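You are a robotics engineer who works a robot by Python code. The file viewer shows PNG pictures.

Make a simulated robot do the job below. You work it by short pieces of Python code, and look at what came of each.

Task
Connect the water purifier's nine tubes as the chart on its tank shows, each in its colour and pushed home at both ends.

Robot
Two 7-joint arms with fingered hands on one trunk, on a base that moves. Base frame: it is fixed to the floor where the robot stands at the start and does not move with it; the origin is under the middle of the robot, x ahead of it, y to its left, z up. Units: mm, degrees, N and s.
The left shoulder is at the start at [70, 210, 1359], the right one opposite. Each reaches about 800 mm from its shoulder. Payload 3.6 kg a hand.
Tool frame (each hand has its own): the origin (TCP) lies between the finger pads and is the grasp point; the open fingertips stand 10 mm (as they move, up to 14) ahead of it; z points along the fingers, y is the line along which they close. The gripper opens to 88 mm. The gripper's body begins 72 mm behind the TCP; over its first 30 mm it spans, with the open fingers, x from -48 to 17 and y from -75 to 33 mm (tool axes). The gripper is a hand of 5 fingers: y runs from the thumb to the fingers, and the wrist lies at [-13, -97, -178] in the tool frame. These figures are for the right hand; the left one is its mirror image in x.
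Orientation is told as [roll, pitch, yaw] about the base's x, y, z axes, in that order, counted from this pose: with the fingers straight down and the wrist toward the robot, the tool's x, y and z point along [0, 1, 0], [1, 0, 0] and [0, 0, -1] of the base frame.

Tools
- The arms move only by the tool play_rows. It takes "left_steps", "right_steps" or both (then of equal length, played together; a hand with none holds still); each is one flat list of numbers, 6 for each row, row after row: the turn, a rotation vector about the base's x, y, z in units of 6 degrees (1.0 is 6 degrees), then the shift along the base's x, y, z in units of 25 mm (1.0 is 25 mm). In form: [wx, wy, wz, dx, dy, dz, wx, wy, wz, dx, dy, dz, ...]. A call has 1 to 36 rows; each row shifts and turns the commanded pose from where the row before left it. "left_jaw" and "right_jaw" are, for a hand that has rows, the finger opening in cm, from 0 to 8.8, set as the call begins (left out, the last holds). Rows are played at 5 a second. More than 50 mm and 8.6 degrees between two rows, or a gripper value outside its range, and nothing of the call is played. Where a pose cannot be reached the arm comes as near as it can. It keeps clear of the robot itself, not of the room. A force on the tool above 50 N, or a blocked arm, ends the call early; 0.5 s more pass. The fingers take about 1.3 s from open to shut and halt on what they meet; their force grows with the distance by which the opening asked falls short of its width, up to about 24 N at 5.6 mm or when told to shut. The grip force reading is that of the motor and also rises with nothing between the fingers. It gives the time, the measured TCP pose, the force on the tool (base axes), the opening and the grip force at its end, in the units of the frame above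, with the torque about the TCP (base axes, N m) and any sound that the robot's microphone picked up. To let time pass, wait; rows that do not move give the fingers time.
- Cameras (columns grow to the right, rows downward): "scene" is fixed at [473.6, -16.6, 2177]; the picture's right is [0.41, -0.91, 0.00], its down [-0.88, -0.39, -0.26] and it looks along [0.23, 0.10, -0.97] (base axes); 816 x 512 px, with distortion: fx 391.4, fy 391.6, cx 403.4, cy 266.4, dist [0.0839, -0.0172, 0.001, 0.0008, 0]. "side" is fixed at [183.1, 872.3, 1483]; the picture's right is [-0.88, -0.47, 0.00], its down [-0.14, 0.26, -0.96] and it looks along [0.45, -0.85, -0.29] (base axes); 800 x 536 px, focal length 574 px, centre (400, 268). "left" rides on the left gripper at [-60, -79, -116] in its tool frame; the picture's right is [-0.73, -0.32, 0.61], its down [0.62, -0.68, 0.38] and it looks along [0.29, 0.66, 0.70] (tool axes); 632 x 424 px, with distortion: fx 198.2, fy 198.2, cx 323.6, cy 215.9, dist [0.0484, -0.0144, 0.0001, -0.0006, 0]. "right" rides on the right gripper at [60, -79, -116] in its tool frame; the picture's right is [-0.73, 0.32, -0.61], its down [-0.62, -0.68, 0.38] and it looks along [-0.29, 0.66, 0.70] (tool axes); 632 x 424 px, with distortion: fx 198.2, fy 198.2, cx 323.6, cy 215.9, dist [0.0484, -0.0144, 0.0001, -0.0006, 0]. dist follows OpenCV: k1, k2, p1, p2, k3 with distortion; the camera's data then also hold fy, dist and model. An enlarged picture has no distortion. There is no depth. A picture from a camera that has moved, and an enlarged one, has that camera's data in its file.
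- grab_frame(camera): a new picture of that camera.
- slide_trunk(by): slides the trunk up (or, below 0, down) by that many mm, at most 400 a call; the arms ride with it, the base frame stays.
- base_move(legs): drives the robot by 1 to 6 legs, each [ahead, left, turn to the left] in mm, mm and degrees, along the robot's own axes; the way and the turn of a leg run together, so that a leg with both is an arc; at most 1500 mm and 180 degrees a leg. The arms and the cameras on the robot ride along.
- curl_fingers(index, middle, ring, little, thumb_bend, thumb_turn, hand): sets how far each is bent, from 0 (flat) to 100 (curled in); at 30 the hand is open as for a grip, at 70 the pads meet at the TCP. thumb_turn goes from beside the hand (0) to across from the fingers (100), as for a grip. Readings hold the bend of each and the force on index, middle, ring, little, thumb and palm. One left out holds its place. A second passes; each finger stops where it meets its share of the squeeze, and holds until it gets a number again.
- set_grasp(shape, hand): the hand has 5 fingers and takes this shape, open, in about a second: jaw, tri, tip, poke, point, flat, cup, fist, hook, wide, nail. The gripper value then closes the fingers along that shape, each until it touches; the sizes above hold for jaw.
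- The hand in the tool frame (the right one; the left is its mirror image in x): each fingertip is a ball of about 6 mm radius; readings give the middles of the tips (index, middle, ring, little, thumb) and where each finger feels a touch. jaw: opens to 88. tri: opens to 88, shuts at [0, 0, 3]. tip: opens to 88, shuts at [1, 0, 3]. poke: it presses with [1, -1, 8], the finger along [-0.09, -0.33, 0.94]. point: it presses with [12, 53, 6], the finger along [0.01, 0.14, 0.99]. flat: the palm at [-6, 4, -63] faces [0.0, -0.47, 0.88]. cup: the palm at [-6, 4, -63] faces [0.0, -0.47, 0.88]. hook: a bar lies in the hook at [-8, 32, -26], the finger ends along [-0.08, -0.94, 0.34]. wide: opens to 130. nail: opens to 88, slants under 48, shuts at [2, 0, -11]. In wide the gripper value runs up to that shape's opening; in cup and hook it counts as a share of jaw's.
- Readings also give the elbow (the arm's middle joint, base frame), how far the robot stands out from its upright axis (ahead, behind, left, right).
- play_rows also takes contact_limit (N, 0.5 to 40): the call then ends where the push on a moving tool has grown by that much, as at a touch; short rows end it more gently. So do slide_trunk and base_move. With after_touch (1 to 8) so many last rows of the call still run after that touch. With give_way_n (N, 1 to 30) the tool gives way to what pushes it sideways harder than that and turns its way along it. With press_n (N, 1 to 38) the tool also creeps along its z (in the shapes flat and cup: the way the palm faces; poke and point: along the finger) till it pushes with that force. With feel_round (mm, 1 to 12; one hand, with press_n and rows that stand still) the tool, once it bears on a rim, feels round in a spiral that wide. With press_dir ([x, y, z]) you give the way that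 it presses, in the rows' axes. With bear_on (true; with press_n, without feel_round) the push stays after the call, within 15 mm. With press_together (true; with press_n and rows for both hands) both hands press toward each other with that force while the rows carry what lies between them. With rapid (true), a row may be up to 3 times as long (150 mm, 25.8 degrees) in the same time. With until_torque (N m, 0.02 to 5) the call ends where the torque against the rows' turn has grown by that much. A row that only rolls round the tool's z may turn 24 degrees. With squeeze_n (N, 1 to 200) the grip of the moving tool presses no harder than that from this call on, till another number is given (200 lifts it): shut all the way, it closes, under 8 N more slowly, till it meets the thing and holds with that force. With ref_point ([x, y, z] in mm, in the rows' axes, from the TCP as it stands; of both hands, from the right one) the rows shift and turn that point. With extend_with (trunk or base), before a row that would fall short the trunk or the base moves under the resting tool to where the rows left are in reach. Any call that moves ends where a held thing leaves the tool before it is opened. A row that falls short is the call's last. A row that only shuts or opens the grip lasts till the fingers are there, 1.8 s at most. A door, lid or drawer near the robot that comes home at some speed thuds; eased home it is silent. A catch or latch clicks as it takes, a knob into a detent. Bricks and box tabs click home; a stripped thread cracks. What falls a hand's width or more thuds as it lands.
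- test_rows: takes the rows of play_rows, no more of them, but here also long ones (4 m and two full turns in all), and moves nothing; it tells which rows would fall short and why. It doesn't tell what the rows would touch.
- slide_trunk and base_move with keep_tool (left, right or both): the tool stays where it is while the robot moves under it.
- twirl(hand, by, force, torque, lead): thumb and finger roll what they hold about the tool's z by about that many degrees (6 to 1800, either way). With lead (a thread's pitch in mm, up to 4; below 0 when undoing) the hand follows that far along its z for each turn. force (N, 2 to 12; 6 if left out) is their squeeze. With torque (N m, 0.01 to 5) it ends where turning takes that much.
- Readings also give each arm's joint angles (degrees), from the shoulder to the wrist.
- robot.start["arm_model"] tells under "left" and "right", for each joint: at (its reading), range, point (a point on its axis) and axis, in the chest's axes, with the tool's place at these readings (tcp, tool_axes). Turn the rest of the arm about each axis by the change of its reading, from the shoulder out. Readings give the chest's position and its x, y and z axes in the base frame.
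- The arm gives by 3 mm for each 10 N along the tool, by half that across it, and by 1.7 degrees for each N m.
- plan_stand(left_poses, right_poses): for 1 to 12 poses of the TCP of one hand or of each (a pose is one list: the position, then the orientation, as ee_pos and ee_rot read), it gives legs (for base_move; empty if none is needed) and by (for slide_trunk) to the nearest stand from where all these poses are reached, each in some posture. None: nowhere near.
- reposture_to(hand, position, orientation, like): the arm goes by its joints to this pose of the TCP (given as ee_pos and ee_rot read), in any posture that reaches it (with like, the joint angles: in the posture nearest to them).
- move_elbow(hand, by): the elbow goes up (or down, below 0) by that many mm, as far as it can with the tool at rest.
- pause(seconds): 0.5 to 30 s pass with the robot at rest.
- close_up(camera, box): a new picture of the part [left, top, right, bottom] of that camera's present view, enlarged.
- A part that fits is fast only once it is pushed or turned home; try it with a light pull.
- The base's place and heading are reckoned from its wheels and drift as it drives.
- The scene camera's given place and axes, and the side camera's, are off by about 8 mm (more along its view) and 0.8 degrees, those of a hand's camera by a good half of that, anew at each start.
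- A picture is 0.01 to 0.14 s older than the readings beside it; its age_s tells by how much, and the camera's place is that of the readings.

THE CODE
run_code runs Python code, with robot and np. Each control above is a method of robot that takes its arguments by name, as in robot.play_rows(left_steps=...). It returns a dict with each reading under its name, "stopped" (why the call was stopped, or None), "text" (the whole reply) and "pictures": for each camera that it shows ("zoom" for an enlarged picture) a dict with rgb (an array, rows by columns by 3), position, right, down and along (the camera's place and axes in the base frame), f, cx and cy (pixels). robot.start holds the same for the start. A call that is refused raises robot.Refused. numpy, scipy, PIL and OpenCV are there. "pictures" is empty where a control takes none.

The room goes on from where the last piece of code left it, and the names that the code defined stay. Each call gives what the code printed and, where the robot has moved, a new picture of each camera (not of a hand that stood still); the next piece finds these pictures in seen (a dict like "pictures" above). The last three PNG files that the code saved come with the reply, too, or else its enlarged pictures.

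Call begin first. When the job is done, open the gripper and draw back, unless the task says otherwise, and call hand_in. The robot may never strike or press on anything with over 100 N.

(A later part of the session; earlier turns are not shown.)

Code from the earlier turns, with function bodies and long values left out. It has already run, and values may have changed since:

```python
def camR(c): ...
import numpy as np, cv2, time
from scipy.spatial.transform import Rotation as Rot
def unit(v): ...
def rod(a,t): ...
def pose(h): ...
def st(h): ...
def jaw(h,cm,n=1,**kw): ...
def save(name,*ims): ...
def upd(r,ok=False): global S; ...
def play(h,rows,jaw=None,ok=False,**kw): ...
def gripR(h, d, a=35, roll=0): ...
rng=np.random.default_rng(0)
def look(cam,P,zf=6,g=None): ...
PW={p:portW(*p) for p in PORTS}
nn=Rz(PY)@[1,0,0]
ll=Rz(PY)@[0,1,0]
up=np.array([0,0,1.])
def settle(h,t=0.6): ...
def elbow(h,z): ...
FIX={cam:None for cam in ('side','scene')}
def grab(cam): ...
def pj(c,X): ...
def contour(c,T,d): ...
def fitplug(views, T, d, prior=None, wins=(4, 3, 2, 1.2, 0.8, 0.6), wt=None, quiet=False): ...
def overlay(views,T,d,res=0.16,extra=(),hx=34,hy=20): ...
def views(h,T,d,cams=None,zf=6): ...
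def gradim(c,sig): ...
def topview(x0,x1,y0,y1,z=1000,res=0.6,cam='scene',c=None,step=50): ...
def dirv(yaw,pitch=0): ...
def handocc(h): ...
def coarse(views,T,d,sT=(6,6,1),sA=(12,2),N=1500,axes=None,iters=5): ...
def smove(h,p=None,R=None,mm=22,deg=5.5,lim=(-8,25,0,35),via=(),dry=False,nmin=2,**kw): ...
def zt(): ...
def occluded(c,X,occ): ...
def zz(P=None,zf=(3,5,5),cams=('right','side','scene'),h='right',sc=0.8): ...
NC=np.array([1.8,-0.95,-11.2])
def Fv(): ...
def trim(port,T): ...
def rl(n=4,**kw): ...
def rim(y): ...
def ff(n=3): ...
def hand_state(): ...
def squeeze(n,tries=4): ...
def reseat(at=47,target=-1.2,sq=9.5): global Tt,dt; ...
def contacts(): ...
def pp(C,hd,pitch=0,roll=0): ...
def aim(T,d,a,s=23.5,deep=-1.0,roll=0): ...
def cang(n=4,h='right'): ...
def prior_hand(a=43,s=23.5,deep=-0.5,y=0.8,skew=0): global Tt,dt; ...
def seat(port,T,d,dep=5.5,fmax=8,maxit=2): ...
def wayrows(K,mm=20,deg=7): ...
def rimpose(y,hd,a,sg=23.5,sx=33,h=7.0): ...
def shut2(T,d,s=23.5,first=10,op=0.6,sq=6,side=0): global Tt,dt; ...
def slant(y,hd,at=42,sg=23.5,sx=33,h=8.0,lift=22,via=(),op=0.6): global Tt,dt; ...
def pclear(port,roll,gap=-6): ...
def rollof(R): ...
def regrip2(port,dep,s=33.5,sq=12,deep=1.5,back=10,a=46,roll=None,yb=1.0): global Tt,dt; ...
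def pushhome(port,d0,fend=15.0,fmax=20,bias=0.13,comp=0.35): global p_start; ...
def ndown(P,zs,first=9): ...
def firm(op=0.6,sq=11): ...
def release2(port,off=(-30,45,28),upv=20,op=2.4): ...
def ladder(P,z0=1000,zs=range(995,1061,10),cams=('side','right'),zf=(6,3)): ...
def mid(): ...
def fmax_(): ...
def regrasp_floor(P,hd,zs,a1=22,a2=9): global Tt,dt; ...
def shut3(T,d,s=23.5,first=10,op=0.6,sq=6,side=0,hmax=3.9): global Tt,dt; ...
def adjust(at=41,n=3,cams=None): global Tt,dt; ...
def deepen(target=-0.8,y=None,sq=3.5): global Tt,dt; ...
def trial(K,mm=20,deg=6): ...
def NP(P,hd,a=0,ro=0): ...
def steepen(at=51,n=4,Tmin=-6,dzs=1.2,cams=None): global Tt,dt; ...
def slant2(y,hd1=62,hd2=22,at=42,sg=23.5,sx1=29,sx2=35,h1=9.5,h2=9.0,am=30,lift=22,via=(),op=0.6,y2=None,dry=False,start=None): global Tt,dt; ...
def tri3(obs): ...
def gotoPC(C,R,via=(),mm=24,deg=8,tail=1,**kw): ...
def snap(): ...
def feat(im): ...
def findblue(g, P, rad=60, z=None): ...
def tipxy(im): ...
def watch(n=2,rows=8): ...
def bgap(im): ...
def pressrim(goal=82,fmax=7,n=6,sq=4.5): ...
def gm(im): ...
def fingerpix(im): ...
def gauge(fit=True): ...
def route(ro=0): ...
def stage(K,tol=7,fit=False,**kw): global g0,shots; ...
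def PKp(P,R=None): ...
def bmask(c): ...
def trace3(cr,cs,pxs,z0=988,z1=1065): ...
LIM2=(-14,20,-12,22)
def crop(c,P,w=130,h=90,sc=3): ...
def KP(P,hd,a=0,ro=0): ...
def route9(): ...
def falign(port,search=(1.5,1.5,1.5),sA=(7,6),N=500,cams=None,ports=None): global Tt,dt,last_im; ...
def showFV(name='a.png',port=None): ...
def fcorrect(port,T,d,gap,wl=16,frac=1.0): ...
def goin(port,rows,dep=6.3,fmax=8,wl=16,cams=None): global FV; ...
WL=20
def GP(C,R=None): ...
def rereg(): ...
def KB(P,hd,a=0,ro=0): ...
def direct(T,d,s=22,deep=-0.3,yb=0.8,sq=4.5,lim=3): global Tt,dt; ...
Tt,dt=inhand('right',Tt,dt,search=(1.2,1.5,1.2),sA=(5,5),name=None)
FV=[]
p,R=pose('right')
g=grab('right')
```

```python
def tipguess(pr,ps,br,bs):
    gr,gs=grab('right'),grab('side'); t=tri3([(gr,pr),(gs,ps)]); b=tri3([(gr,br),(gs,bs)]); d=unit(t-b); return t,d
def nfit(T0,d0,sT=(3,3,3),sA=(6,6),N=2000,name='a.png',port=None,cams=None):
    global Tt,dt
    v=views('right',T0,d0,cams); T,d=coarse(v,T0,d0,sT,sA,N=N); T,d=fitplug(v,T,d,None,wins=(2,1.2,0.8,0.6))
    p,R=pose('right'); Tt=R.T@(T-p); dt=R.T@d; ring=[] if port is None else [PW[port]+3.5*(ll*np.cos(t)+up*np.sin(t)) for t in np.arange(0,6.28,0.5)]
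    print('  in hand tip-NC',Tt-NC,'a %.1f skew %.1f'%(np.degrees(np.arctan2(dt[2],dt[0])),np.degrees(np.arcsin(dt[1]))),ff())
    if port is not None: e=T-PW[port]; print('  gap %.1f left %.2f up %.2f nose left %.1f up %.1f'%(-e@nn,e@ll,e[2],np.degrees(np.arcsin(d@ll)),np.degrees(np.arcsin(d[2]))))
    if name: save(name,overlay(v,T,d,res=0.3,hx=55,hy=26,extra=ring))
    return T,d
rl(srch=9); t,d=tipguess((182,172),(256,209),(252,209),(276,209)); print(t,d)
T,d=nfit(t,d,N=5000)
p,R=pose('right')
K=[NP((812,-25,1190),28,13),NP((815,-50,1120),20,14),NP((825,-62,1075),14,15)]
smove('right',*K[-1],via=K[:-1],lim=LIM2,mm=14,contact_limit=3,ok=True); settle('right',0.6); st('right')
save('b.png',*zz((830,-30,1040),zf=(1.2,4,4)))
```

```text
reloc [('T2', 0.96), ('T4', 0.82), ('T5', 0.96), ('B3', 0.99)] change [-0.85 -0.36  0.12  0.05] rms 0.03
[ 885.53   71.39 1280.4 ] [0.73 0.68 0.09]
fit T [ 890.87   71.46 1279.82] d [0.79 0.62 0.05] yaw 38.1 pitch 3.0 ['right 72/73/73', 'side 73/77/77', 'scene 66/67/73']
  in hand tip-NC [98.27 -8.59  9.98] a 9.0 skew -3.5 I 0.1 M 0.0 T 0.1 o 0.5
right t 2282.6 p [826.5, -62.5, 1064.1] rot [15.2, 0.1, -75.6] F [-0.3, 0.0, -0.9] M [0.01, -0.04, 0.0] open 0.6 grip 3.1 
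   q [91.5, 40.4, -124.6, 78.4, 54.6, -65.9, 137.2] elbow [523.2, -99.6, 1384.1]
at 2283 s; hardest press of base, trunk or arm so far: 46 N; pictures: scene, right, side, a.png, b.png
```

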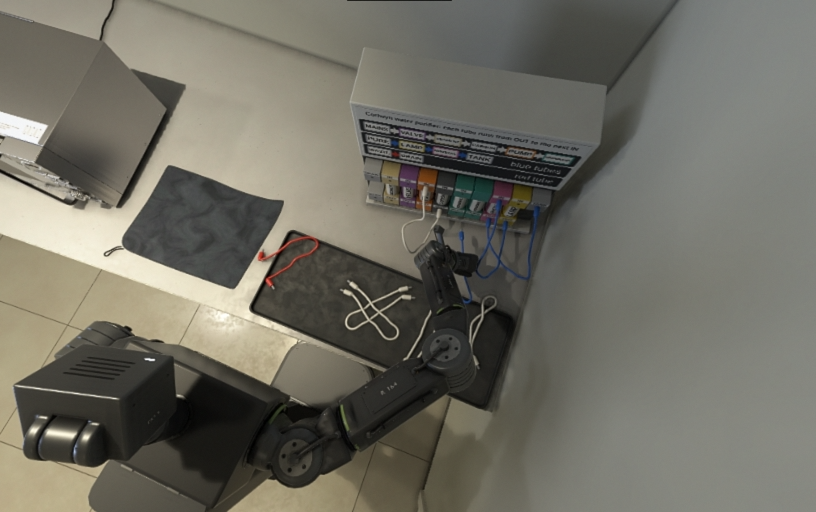

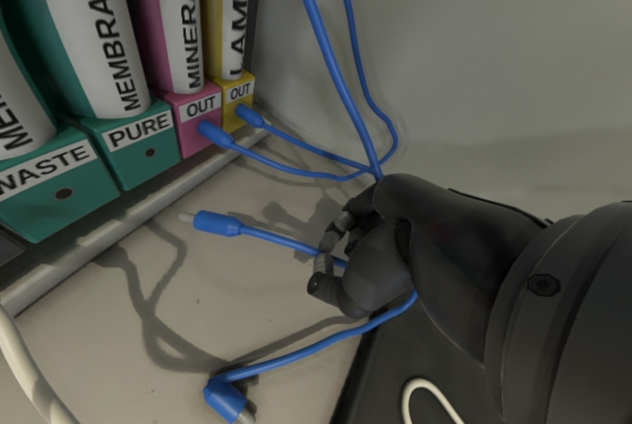

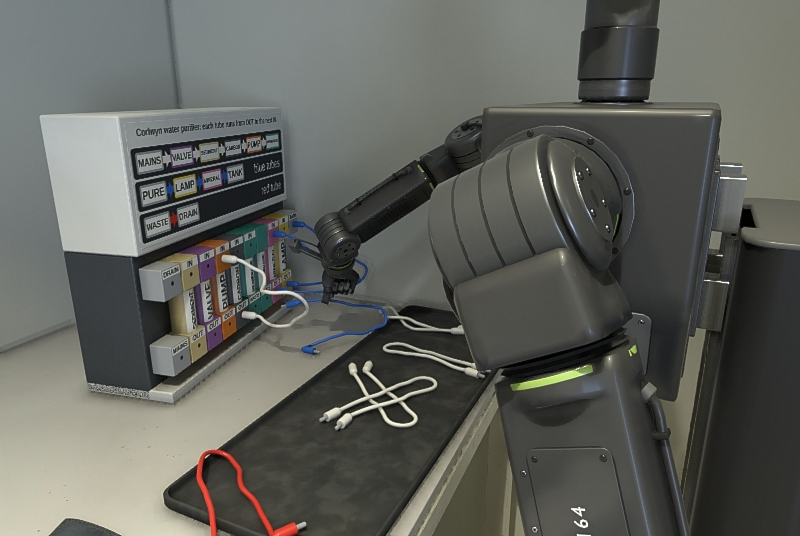

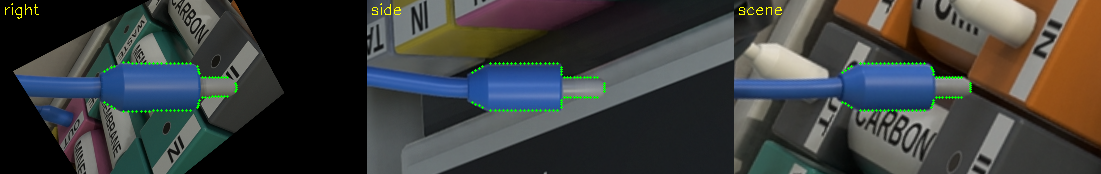

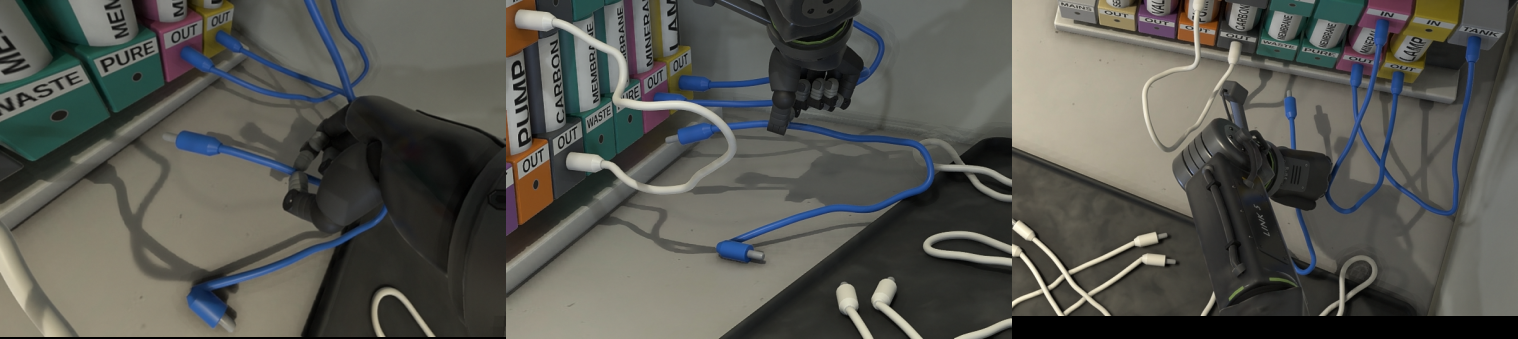

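```python
port=('B',6); rl(srch=9); t,d=tipguess((180,217),(280,309),(242,229),(298,302)); print(t,d)
T,d=nfit(t,d,N=5000,port=port)
```

```text
reloc [('B5', 0.94), ('B6', 0.94)] change [ 0.18 -0.69  0.3  -0.  ] rms 0.01
[ 920.44  -23.22 1047.37] [ 0.86  0.31 -0.4 ]
fit T [ 916.66  -22.86 1053.54] d [ 0.88  0.38 -0.28] yaw 23.4 pitch -16.0 ['right 66/69/69', 'side 58/68/73', 'scene 62/69/69']
  in hand tip-NC [ 89.21 -15.    46.9 ] a 31.4 skew -8.7 I 0.1 M 0.0 T 0.0 o 0.6
  gap 46.5 left 26.41 up -5.96 nose left 10.8 up -16.0
at 2283 s; hardest press of base, trunk or arm so far: 46 N; pictures: a.png
```

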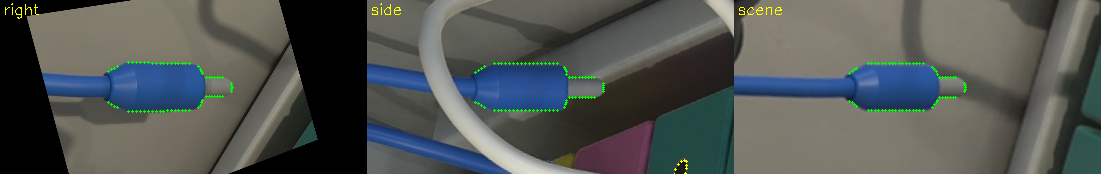

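```python
def ncorrect(port,T,d,gap,frac=1.0,lim=None,dn=None):
    p,R=pose('right'); w=np.cross(d,nn if dn is None else dn); Rc=rod(unit(w),frac*np.arcsin(min(1,np.linalg.norm(w))))
    smove('right',PW[port]-nn*gap+Rc@(p-T),Rc@R,mm=8,deg=3,lim=lim or (-8,20,-12,WL),contact_limit=3,ok=True); settle('right',0.5)
def nlook(port,sT=(3,3,3),sA=(5,5),N=2000,name='a.png',reg=True):
    if reg: rl(srch=9,quiet=True)
    p,R=pose('right'); return nfit(p+R@Tt,R@dt,sT,sA,N,name,port)
ncorrect(port,T,d,25); T,d=nlook(port,(6,6,8),(8,8),6000); st('right')
save('b.png',*zz((880,-40,1040),zf=(1.2,4,4)))
```

```text
fit T [ 947.37  -48.53 1071.65] d [0.97 0.22 0.05] yaw 12.7 pitch 2.8 ['right 11/15/71', 'side 20/33/71', 'scene 5/8/73']
  in hand tip-NC [ 98.51 -10.42  36.85] a 28.3 skew -9.3 I 0.1 M 0.0 T 0.0 o 0.6
  gap 21.8 left -5.49 up 11.74 nose left 0.5 up 2.8
right t 2285.3 p [849.0, -65.3, 1041.8] rot [31.0, 0.9, -86.6] F [0.0, 0.2, -0.4] M [0.0, 0.0, 0.0] open 0.6 grip 3.2 
   q [83.4, 38.9, -120.3, 74.6, 41.7, -64.7, 160.3] elbow [525.2, -93.9, 1353.4]
at 2285 s; hardest press of base, trunk or arm so far: 46 N; pictures: scene, right, side, a.png, b.png
```

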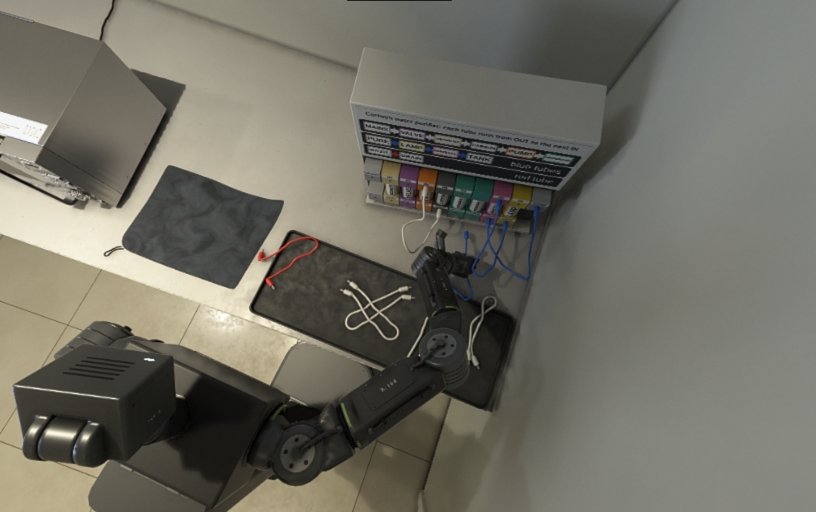

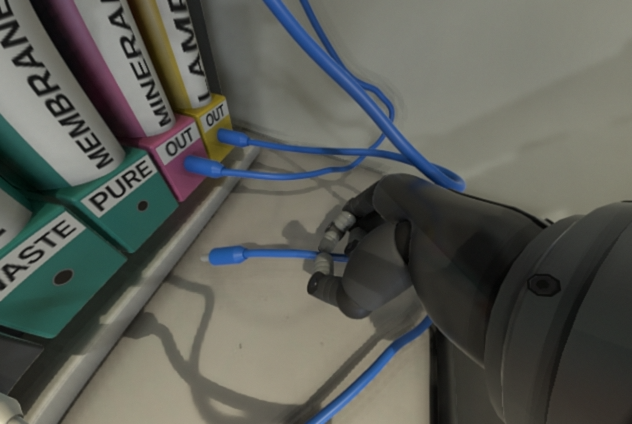

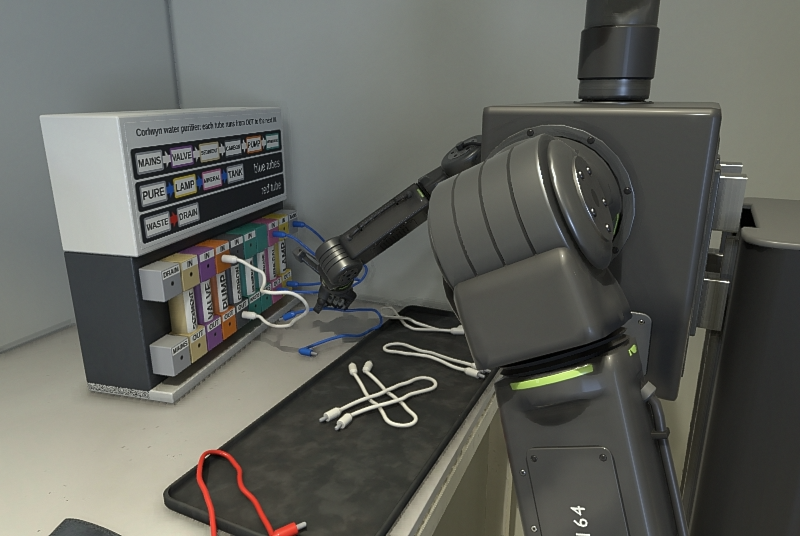

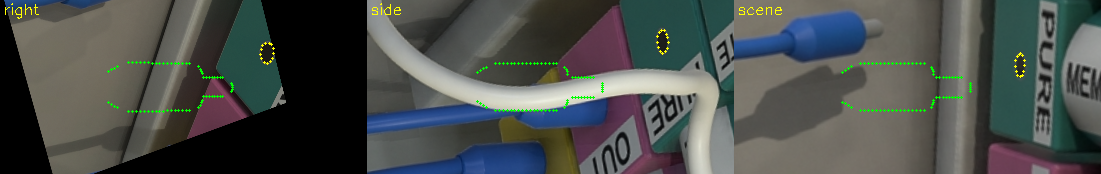

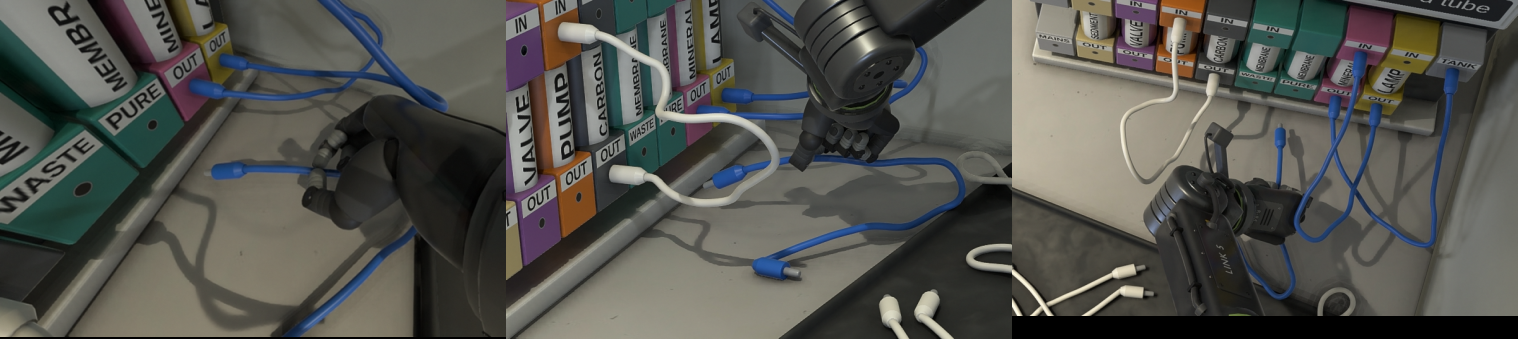

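```python
smove('right',*NP((848,-63,1056),8,52),via=[NP((848,-64,1055),6,42)],mm=8,deg=3,lim=(-8,20,-12,WL),contact_limit=3,ok=True); settle('right',0.6); st('right')
save('b.png',*zz((880,-40,1040),zf=(1.2,4,4)))
```

```text
right t 2288.5 p [854.8, -64.2, 1046.7] rot [52.0, -0.1, -82.2] F [0.0, -1.0, 0.5] M [0.01, 0.02, 0.02] open 0.5 grip 2.8 
   q [61.6, 47.1, -93.8, 81.2, 4.8, -64.3, 172.3] elbow [474.9, -126.7, 1289.0]
at 2289 s; hardest press of base, trunk or arm so far: 46 N; pictures: scene, right, side, b.png
```

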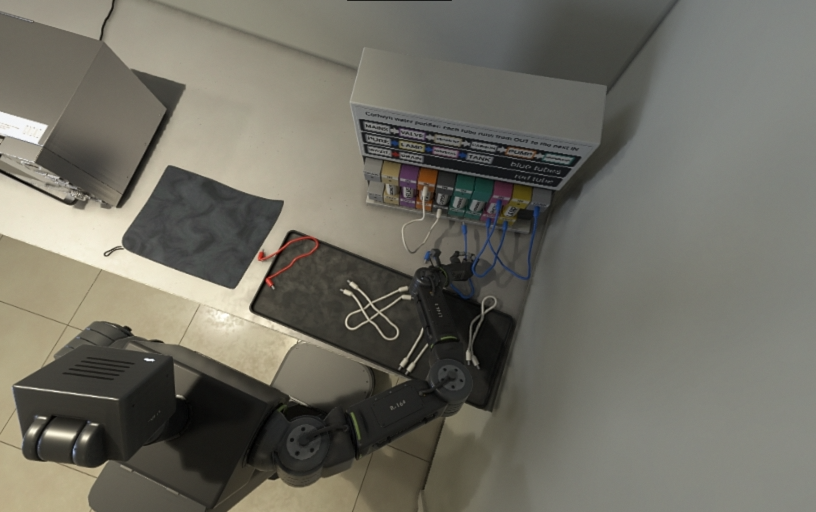

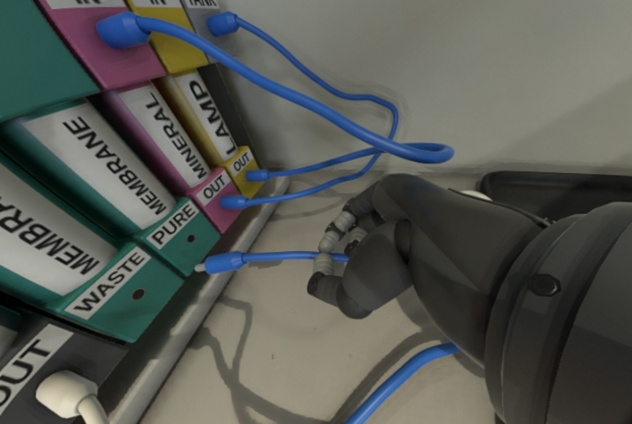

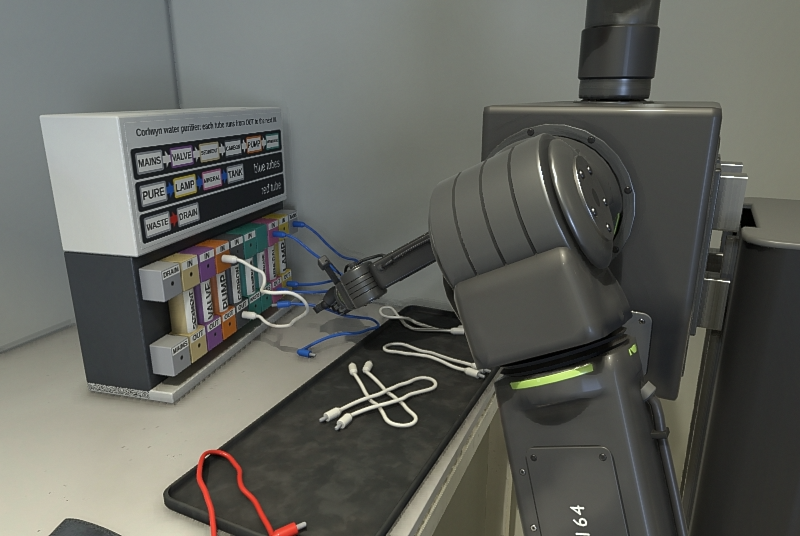

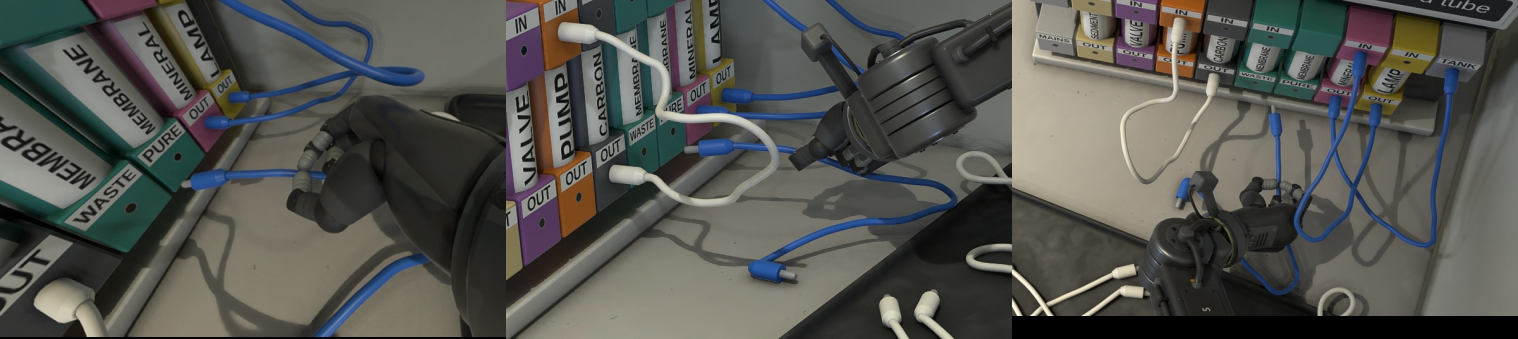

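```python
t,d=tipguess((195,269),(272,305),(244,258),(292,303)); print(t,d)
elbow('right',1215); st('right'); rl(srch=9)
T,d=nfit(t,d,N=5000,port=port)
```

```text
[ 938.51  -19.46 1054.72] [ 0.89  0.45 -0.11]
right t 2289.9 p [854.9, -63.8, 1047.9] rot [52.2, -0.2, -82.0] F [0.0, 0.4, -0.1] M [-0.02, -0.02, 0.03] open 0.5 grip 3.2 
   q [38.5, 42.7, -56.4, 81.2, -6.9, -63.9, 152.6] elbow [436.9, -108.8, 1215.7]
reloc [('B5', 0.95), ('B6', 0.95)] change [-1.19 -0.35 -0.51  0.  ] rms 0.02
fit T [ 940.61  -21.39 1051.16] d [ 0.88  0.46 -0.12] yaw 27.3 pitch -6.8 ['right 39/63/67', 'side 67/73/73', 'scene 64/65/71']
  in hand tip-NC [ 56.5  -29.11  80.86] a 59.3 skew -19.1 I 0.1 M 0.0 T 0.0 o 0.5
  gap 21.4 left 22.56 up -8.24 nose left 15.0 up -6.8
at 2290 s; hardest press of base, trunk or arm so far: 46 N; pictures: scene, side, a.png
```

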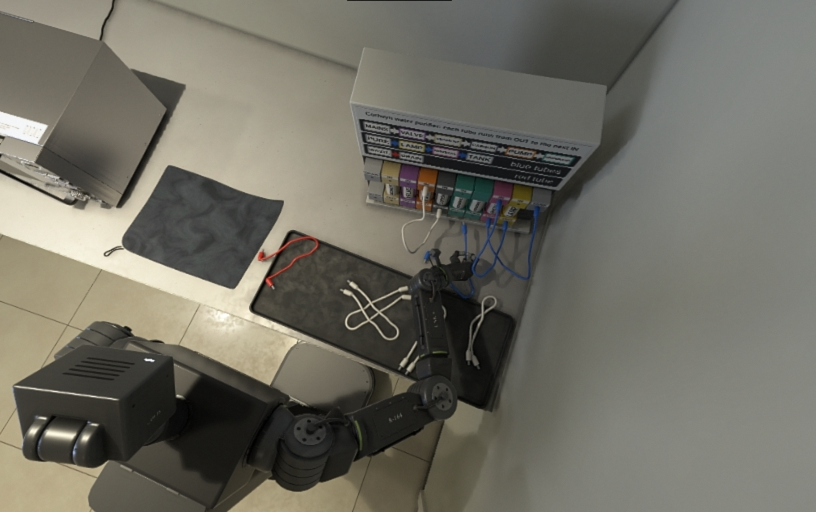

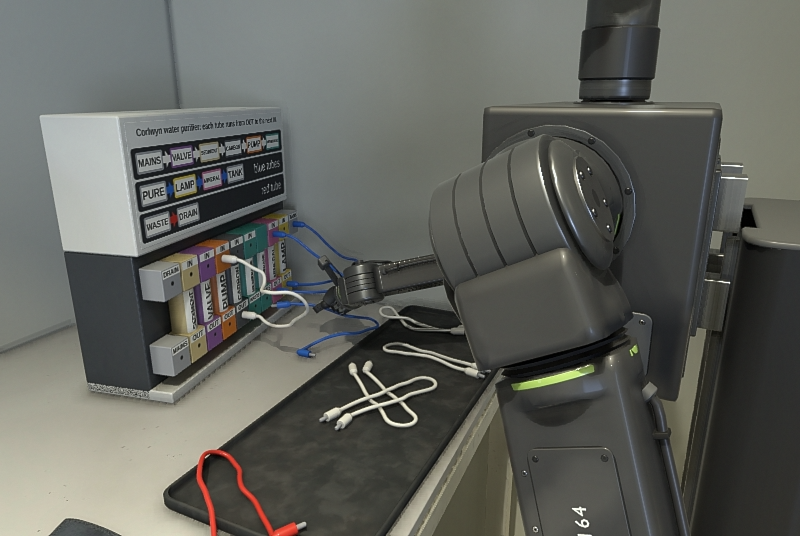

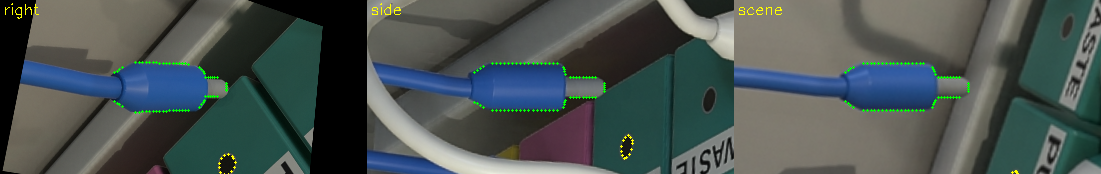

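```python
def pscores(v,Cn,Rr,Cm,dm,blur):
    sc_=np.zeros(len(Cn))
    for c,occ in v:
        pxmm=c['f']/(camR(c)[2]@(Cm-c['position'])); gx,gy=gradim(c,max(0.8,blur*pxmm))
        X,Tn,K=contour(c,Cm+dm*22,dm); k=~occluded(c,X,occ)
        if k.sum()<5: continue
        XX=Cn[:,None]+np.einsum('nij,kj->nki',Rr,X[k]-Cm); uv=pj(c,XX); tt=pj(c,XX+0.1*np.einsum('nij,kj->nki',Rr,Tn[k]))-uv; tt/=np.linalg.norm(tt,axis=-1,keepdims=True)
        H,W=gx.shape[:2]; u=np.clip(uv[...,0].round().astype(int),0,W-1); w=np.clip(uv[...,1].round().astype(int),0,H-1)
        ins=(uv[...,0]>0)&(uv[...,0]<W-1)&(uv[...,1]>0)&(uv[...,1]<H-1)
        gn=np.linalg.norm(-gx[w,u]*tt[...,1:2]+gy[w,u]*tt[...,0:1],axis=-1); gt=np.linalg.norm(gx[w,u]*tt[...,0:1]+gy[w,u]*tt[...,1:2],axis=-1)
        g=np.maximum(gn-2*gt,0)*max(0.8,blur*pxmm); sc_+=(ins*g/(g+8)*np.where(K[k]>=3,1.5,1)).sum(1)
    return sc_
def nsearch(port=None,sg=10,sd=4,name='a.png',N=9000,reg=True,cams=None,top=4):
    global Tt,dt
    if reg: rl(srch=9,quiet=True)
    p,R=pose('right'); T0=p+R@Tt; d0=R@dt; O=p+R@NC; C0=T0-d0*22; oc=handocc('right')
    v=[(look(c,C0,6 if c in FIX else 2.6),oc) for c in (cams or ('right','side','scene'))]
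    e1=unit(np.cross(d0,[0,0,1])); e2=np.cross(d0,e1); x=rng.standard_normal((N,4))*np.radians([sg,sg,sd,sd])
    Rp=Rot.from_rotvec(x[:,:1]*e1+x[:,1:2]*e2).as_matrix(); Rr=Rot.from_rotvec(x[:,2:3]*e1+x[:,3:4]*e2).as_matrix()@Rp
    Cn=O+Rp@(C0-O)+rng.standard_normal((N,3))*1.2; sc_=pscores(v,Cn,Rr,C0,d0,1.3); best=[]
    for i in np.argsort(-sc_)[:200]:
        if all(np.linalg.norm(Cn[i]-Cn[j])>5 for j in best): best.append(i)
        if len(best)>=top: break
    out=[]
    for i in best:
        d=Rr[i]@d0; T,d=coarse(v,Cn[i]+d*22,d,(2,2,2),(4,4),N=500,iters=4); out.append((pscores(v,(T-d*22)[None],np.eye(3)[None],T-d*22,d,0.3)[0],T,d))
    out.sort(key=lambda o:-o[0]); _,T,d=out[0]; print('  scores',[round(o[0]) for o in out])
    if sg>3: v[0]=(look('right',T-d*16,4.5),oc)
    T,d=fitplug(v,T,d,None,wins=(1.6,1.0,0.6)); Tt=R.T@(T-p); dt=R.T@d
    ring=[] if port is None else [PW[port]+3.5*(ll*np.cos(t)+up*np.sin(t)) for t in np.arange(0,6.28,0.5)]
    s='  reach %.0f a %.1f skew %.1f'%(np.linalg.norm(Tt-NC),np.degrees(np.arctan2(dt[2],dt[0])),np.degrees(np.arcsin(dt[1])))
    if port is not None: e=T-PW[port]; s+=' | gap %.1f left %.2f up %.2f nose left %.1f up %.1f'%(-e@nn,e@ll,e[2],np.degrees(np.arcsin(d@ll)),np.degrees(np.arcsin(d[2])))
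    print(s); FV.append((v,T,d))
    if name: save(name,overlay(v,T,d,res=0.3,hx=55,hy=26,extra=ring))
    return T,d
ncorrect(port,T,d,14); T,d=nsearch(port); st('right')
save('b.png',*zz((880,-40,1040),zf=(1.2,4,4)))
```

```text
scores [146, 145, 71, 68]
fit T [ 952.94  -40.99 1062.98] d [0.97 0.24 0.08] yaw 14.1 pitch 4.4 ['right 67/67/67', 'side 65/65/71', 'scene 68/71/73']
  reach 103 a 54.6 skew -20.9 | gap 13.6 left 1.62 up 3.86 nose left 2.0 up 4.4
right t 2292.6 p [860.5, -60.7, 1043.4] rot [58.9, 1.2, -96.8] F [0.2, 0.3, -0.8] M [0.02, 0.02, 0.03] open 0.5 grip 3.2 
   q [32.7, 28.7, -41.8, 73.4, -23.5, -71.9, 157.9] elbow [443.5, -47.9, 1175.5]
at 2293 s; hardest press of base, trunk or arm so far: 46 N; pictures: scene, right, side, a.png, b.png
```

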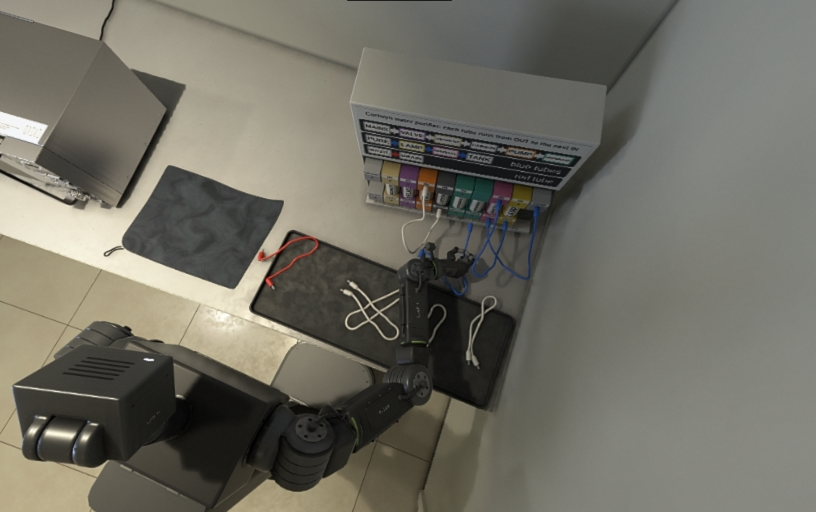

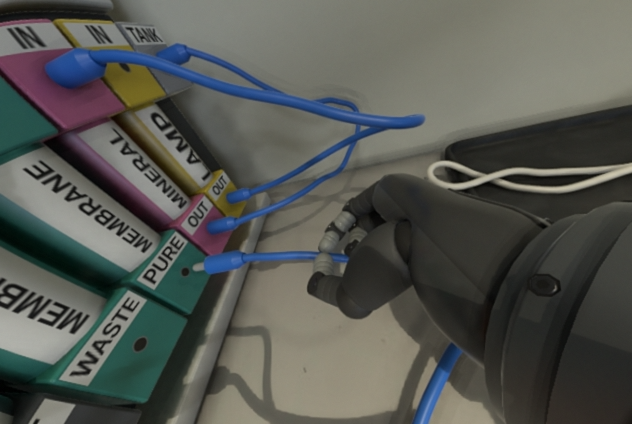

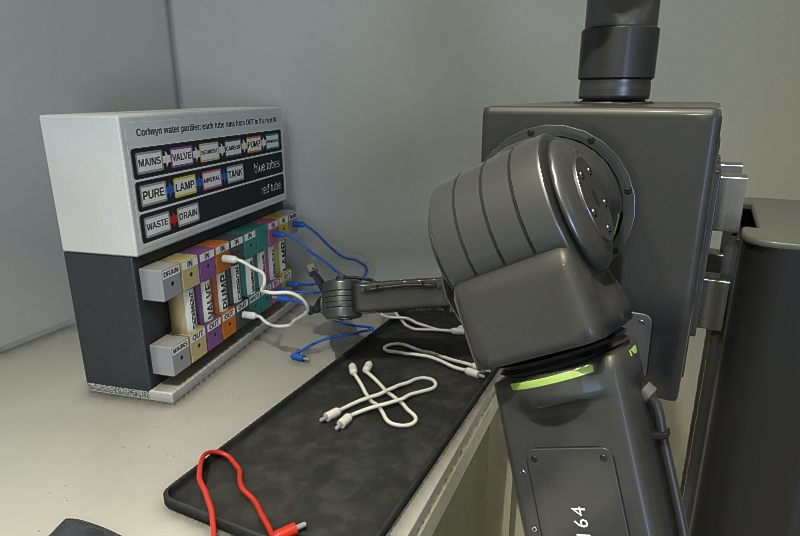

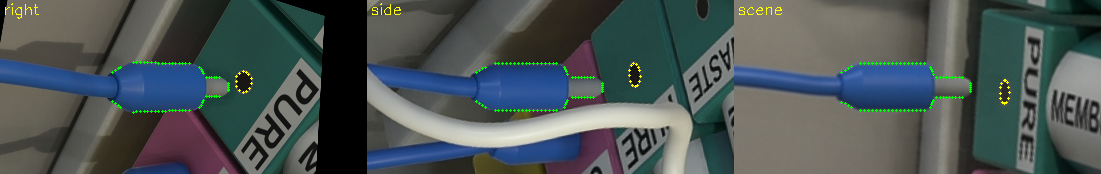

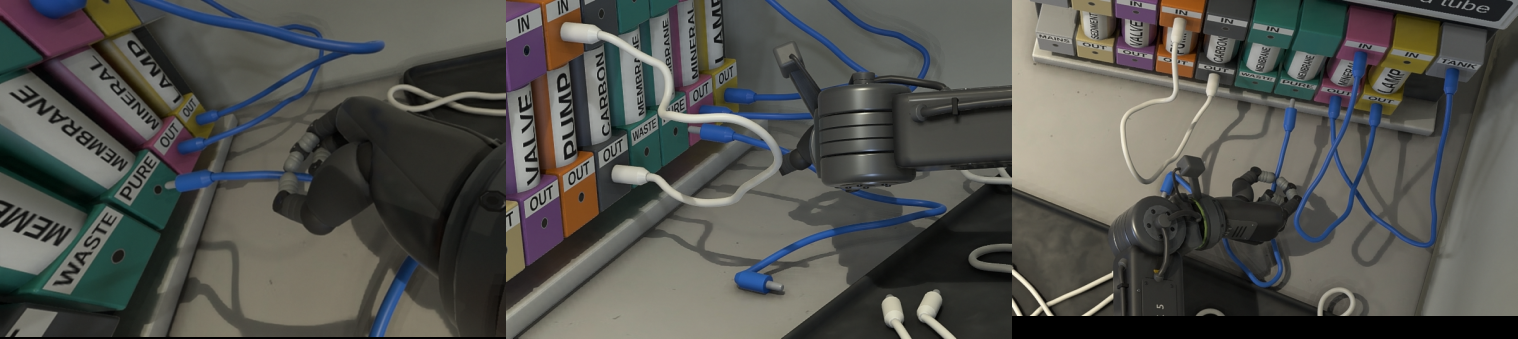

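```python
FV=[]
ncorrect(port,T,d,4,frac=0.6); T,d=nsearch(port,sg=4,sd=2,N=3000,name=None,top=2)
for k in range(2):
    e=T-PW[port]
    if np.hypot(e@ll,e[2])<0.7: break
    ncorrect(port,T,d,2.5,frac=0.0); T,d=nsearch(port,sg=2,sd=1.5,N=2000,name=None,top=1)
def ndepth(port,dep,sd=2.0):
    T=PW[port]+nn*dep; d=nn; v=views('right',T,d)
    pr=lambda T_,d_: np.r_[((T_-d_*((T_-PW[port])@nn)-PW[port])@ll)/1.0,(T_-d_*((T_-PW[port])@nn)-PW[port])[2]/1.0,(d_-nn)/0.2]
    T,d=coarse(v,T,d,(sd,0.8,0.8),(5,5),axes=[nn,ll,up],N=1500,iters=4); T,d=fitplug(v,T,d,pr,wins=(1.5,1.0,0.6),quiet=True); e=T-PW[port]
    print('  depth %.1f left %.1f up %.1f nose left %.1f up %.1f'%(e@nn,e@ll,e[2],np.degrees(np.arcsin(d@ll)),np.degrees(np.arcsin(d[2]))),'F',Fv()); FV.append((v,T,d)); return T,d
e=T-PW[port]
if np.hypot(e@ll,e[2])<1.3:
    g=trim(port,T); play('right',[[0,0,0,*(nn*(g+2.5)/2/25)]]*2+[[0]*6]*3); T,d=ndepth(port,2)
    play('right',[[0,0,0,*(nn*3/25)]]+[[0]*6]*3); T,d=ndepth(port,(T-PW[port])@nn+1.5)
showFV('a.png',port); save('b.png',*zz((900,-50,1060),zf=(2,6,6)))
```

```text
scores [139]
fit T [ 962.94  -42.65 1054.87] d [ 0.98  0.18 -0.04] yaw 10.4 pitch -2.1 ['right 67/67/67', 'side 65/68/71', 'scene 63/68/71']
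  reach 104 a 58.7 skew -18.7 | gap 4.7 left -2.76 up -4.17 nose left -1.8 up -2.1
  scores [141]
fit T [ 966.01  -40.6  1059.03] d [ 0.98  0.17 -0.04] yaw 10.0 pitch -2.1 ['right 66/67/67', 'side 60/64/69', 'scene 67/68/71']
  reach 104 a 58.7 skew -18.3 | gap 2.2 left -0.75 up 0.07 nose left -2.1 up -2.1
  scores [142]
fit T [ 964.44  -40.1  1058.56] d [ 0.98  0.17 -0.04] yaw 10.0 pitch -2.0 ['right 66/67/67', 'side 62/64/69', 'scene 53/67/71']
  reach 104 a 58.6 skew -18.2 | gap 2.4 left -0.01 up 0.34 nose left -2.2 up -2.0
  depth 1.8 left -0.1 up -0.2 nose left -2.4 up -2.6 F [ 0.08 -0.06 -0.15]
  depth 2.4 left -0.3 up 0.0 nose left -2.1 up -10.4 F [-1.16  0.26 -0.23]
at 2300 s; hardest press of base, trunk or arm so far: 46 N; pictures: scene, right, side, a.png, b.png
```

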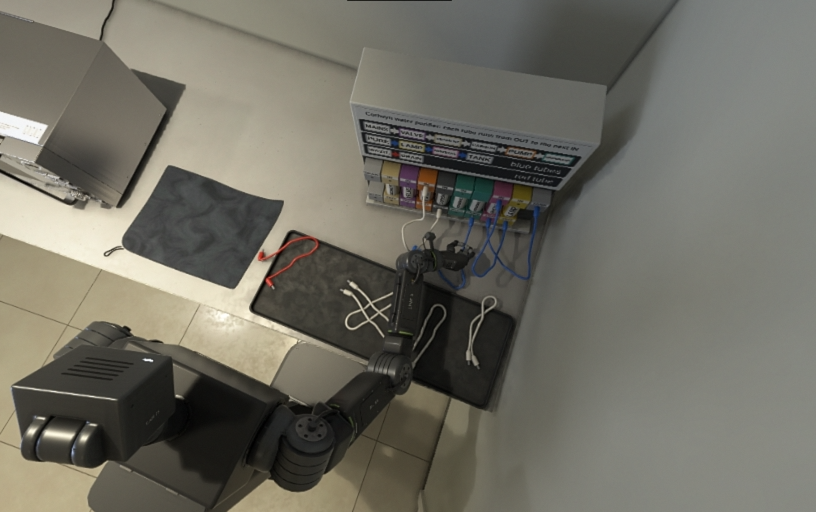

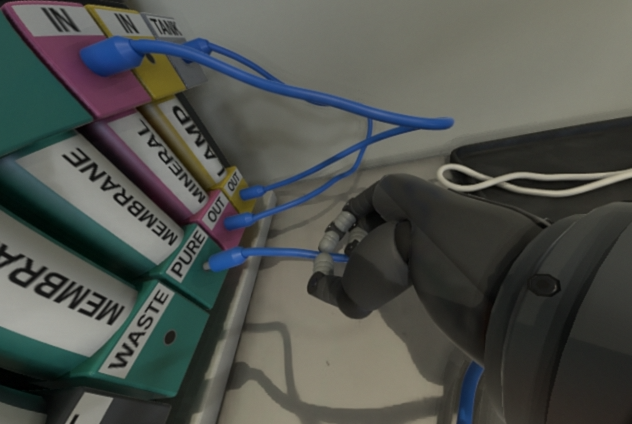

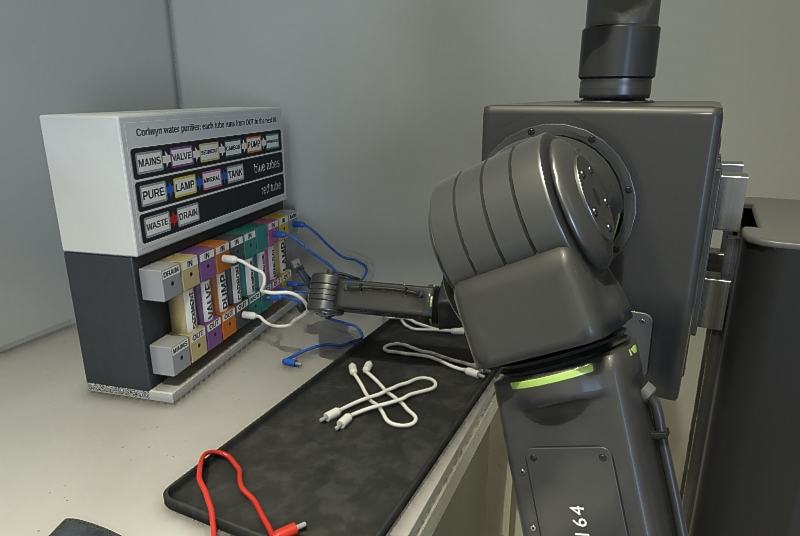

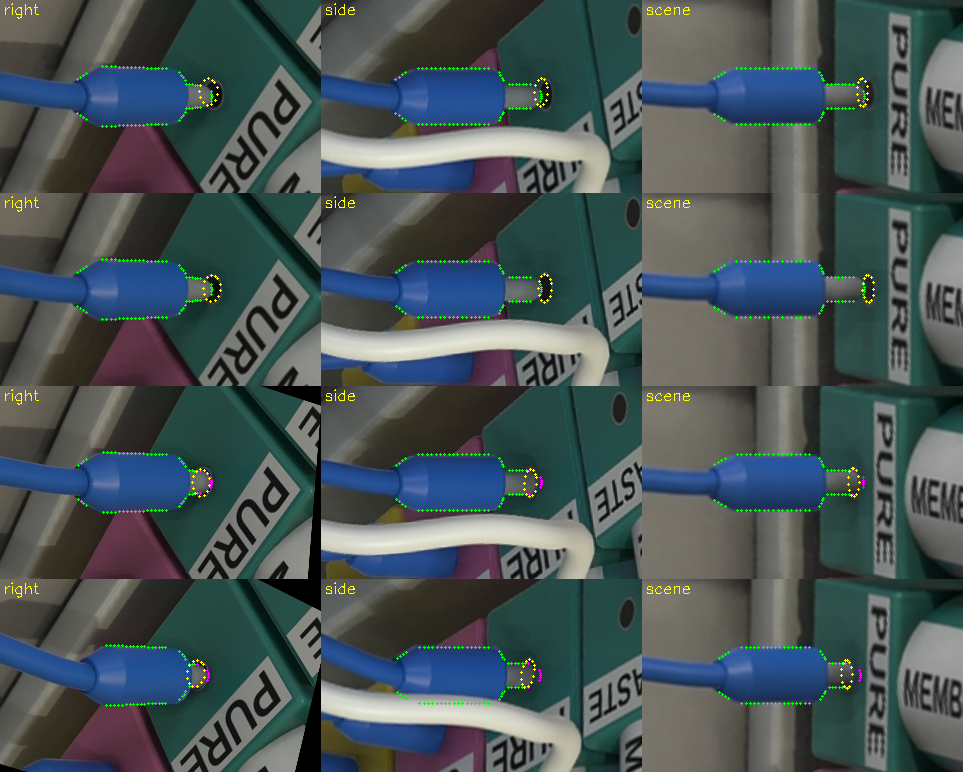

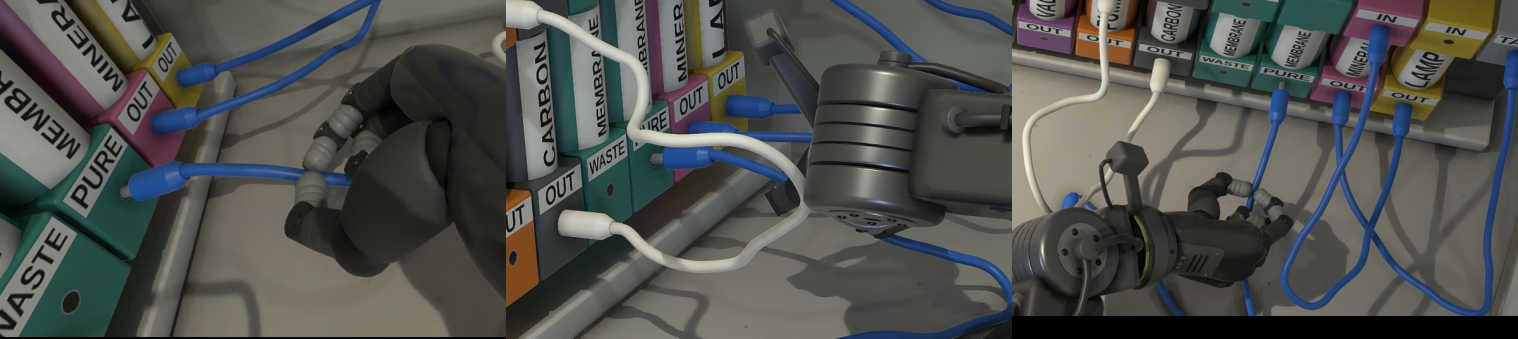

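```python
FV=[]
def ntilt(da,dz=0,dn_=0,dl=0,dyaw=0):
    p,R=pose('right'); O=p+R@NC; R1=rod(up,np.radians(dyaw))@rod(-ll,np.radians(da))@R; O1=O+up*dz+nn*dn_+ll*dl
    play('right',wayrows([(p,R),(O1-R1@NC,R1)],mm=3,deg=2.5)+[[0]*6]*3); p,R=pose('right'); e=p+R@NC-PW[port]; print('  NC rel: n %.1f l %.1f u %.1f'%(e@nn,e@ll,e[2]))
ntilt(-9,4); T,d=ndepth(port,3)
ntilt(-9,3); T,d=ndepth(port,3.5)
showFV('a.png',port); save('b.png',*zz((900,-50,1060),zf=(2,6,6)))
```

```text
NC rel: n -98.1 l 9.4 u 3.5
  depth 2.9 left -0.2 up 0.0 nose left -0.9 up -8.5 F [-1.68 -0.08 -0.33]
  NC rel: n -97.5 l 9.6 u 5.0
  depth 4.3 left -0.3 up 0.8 nose left 0.0 up -3.6 F [-0.32  0.17 -0.47]
at 2303 s; hardest press of base, trunk or arm so far: 46 N; pictures: scene, right, side, a.png, b.png
```

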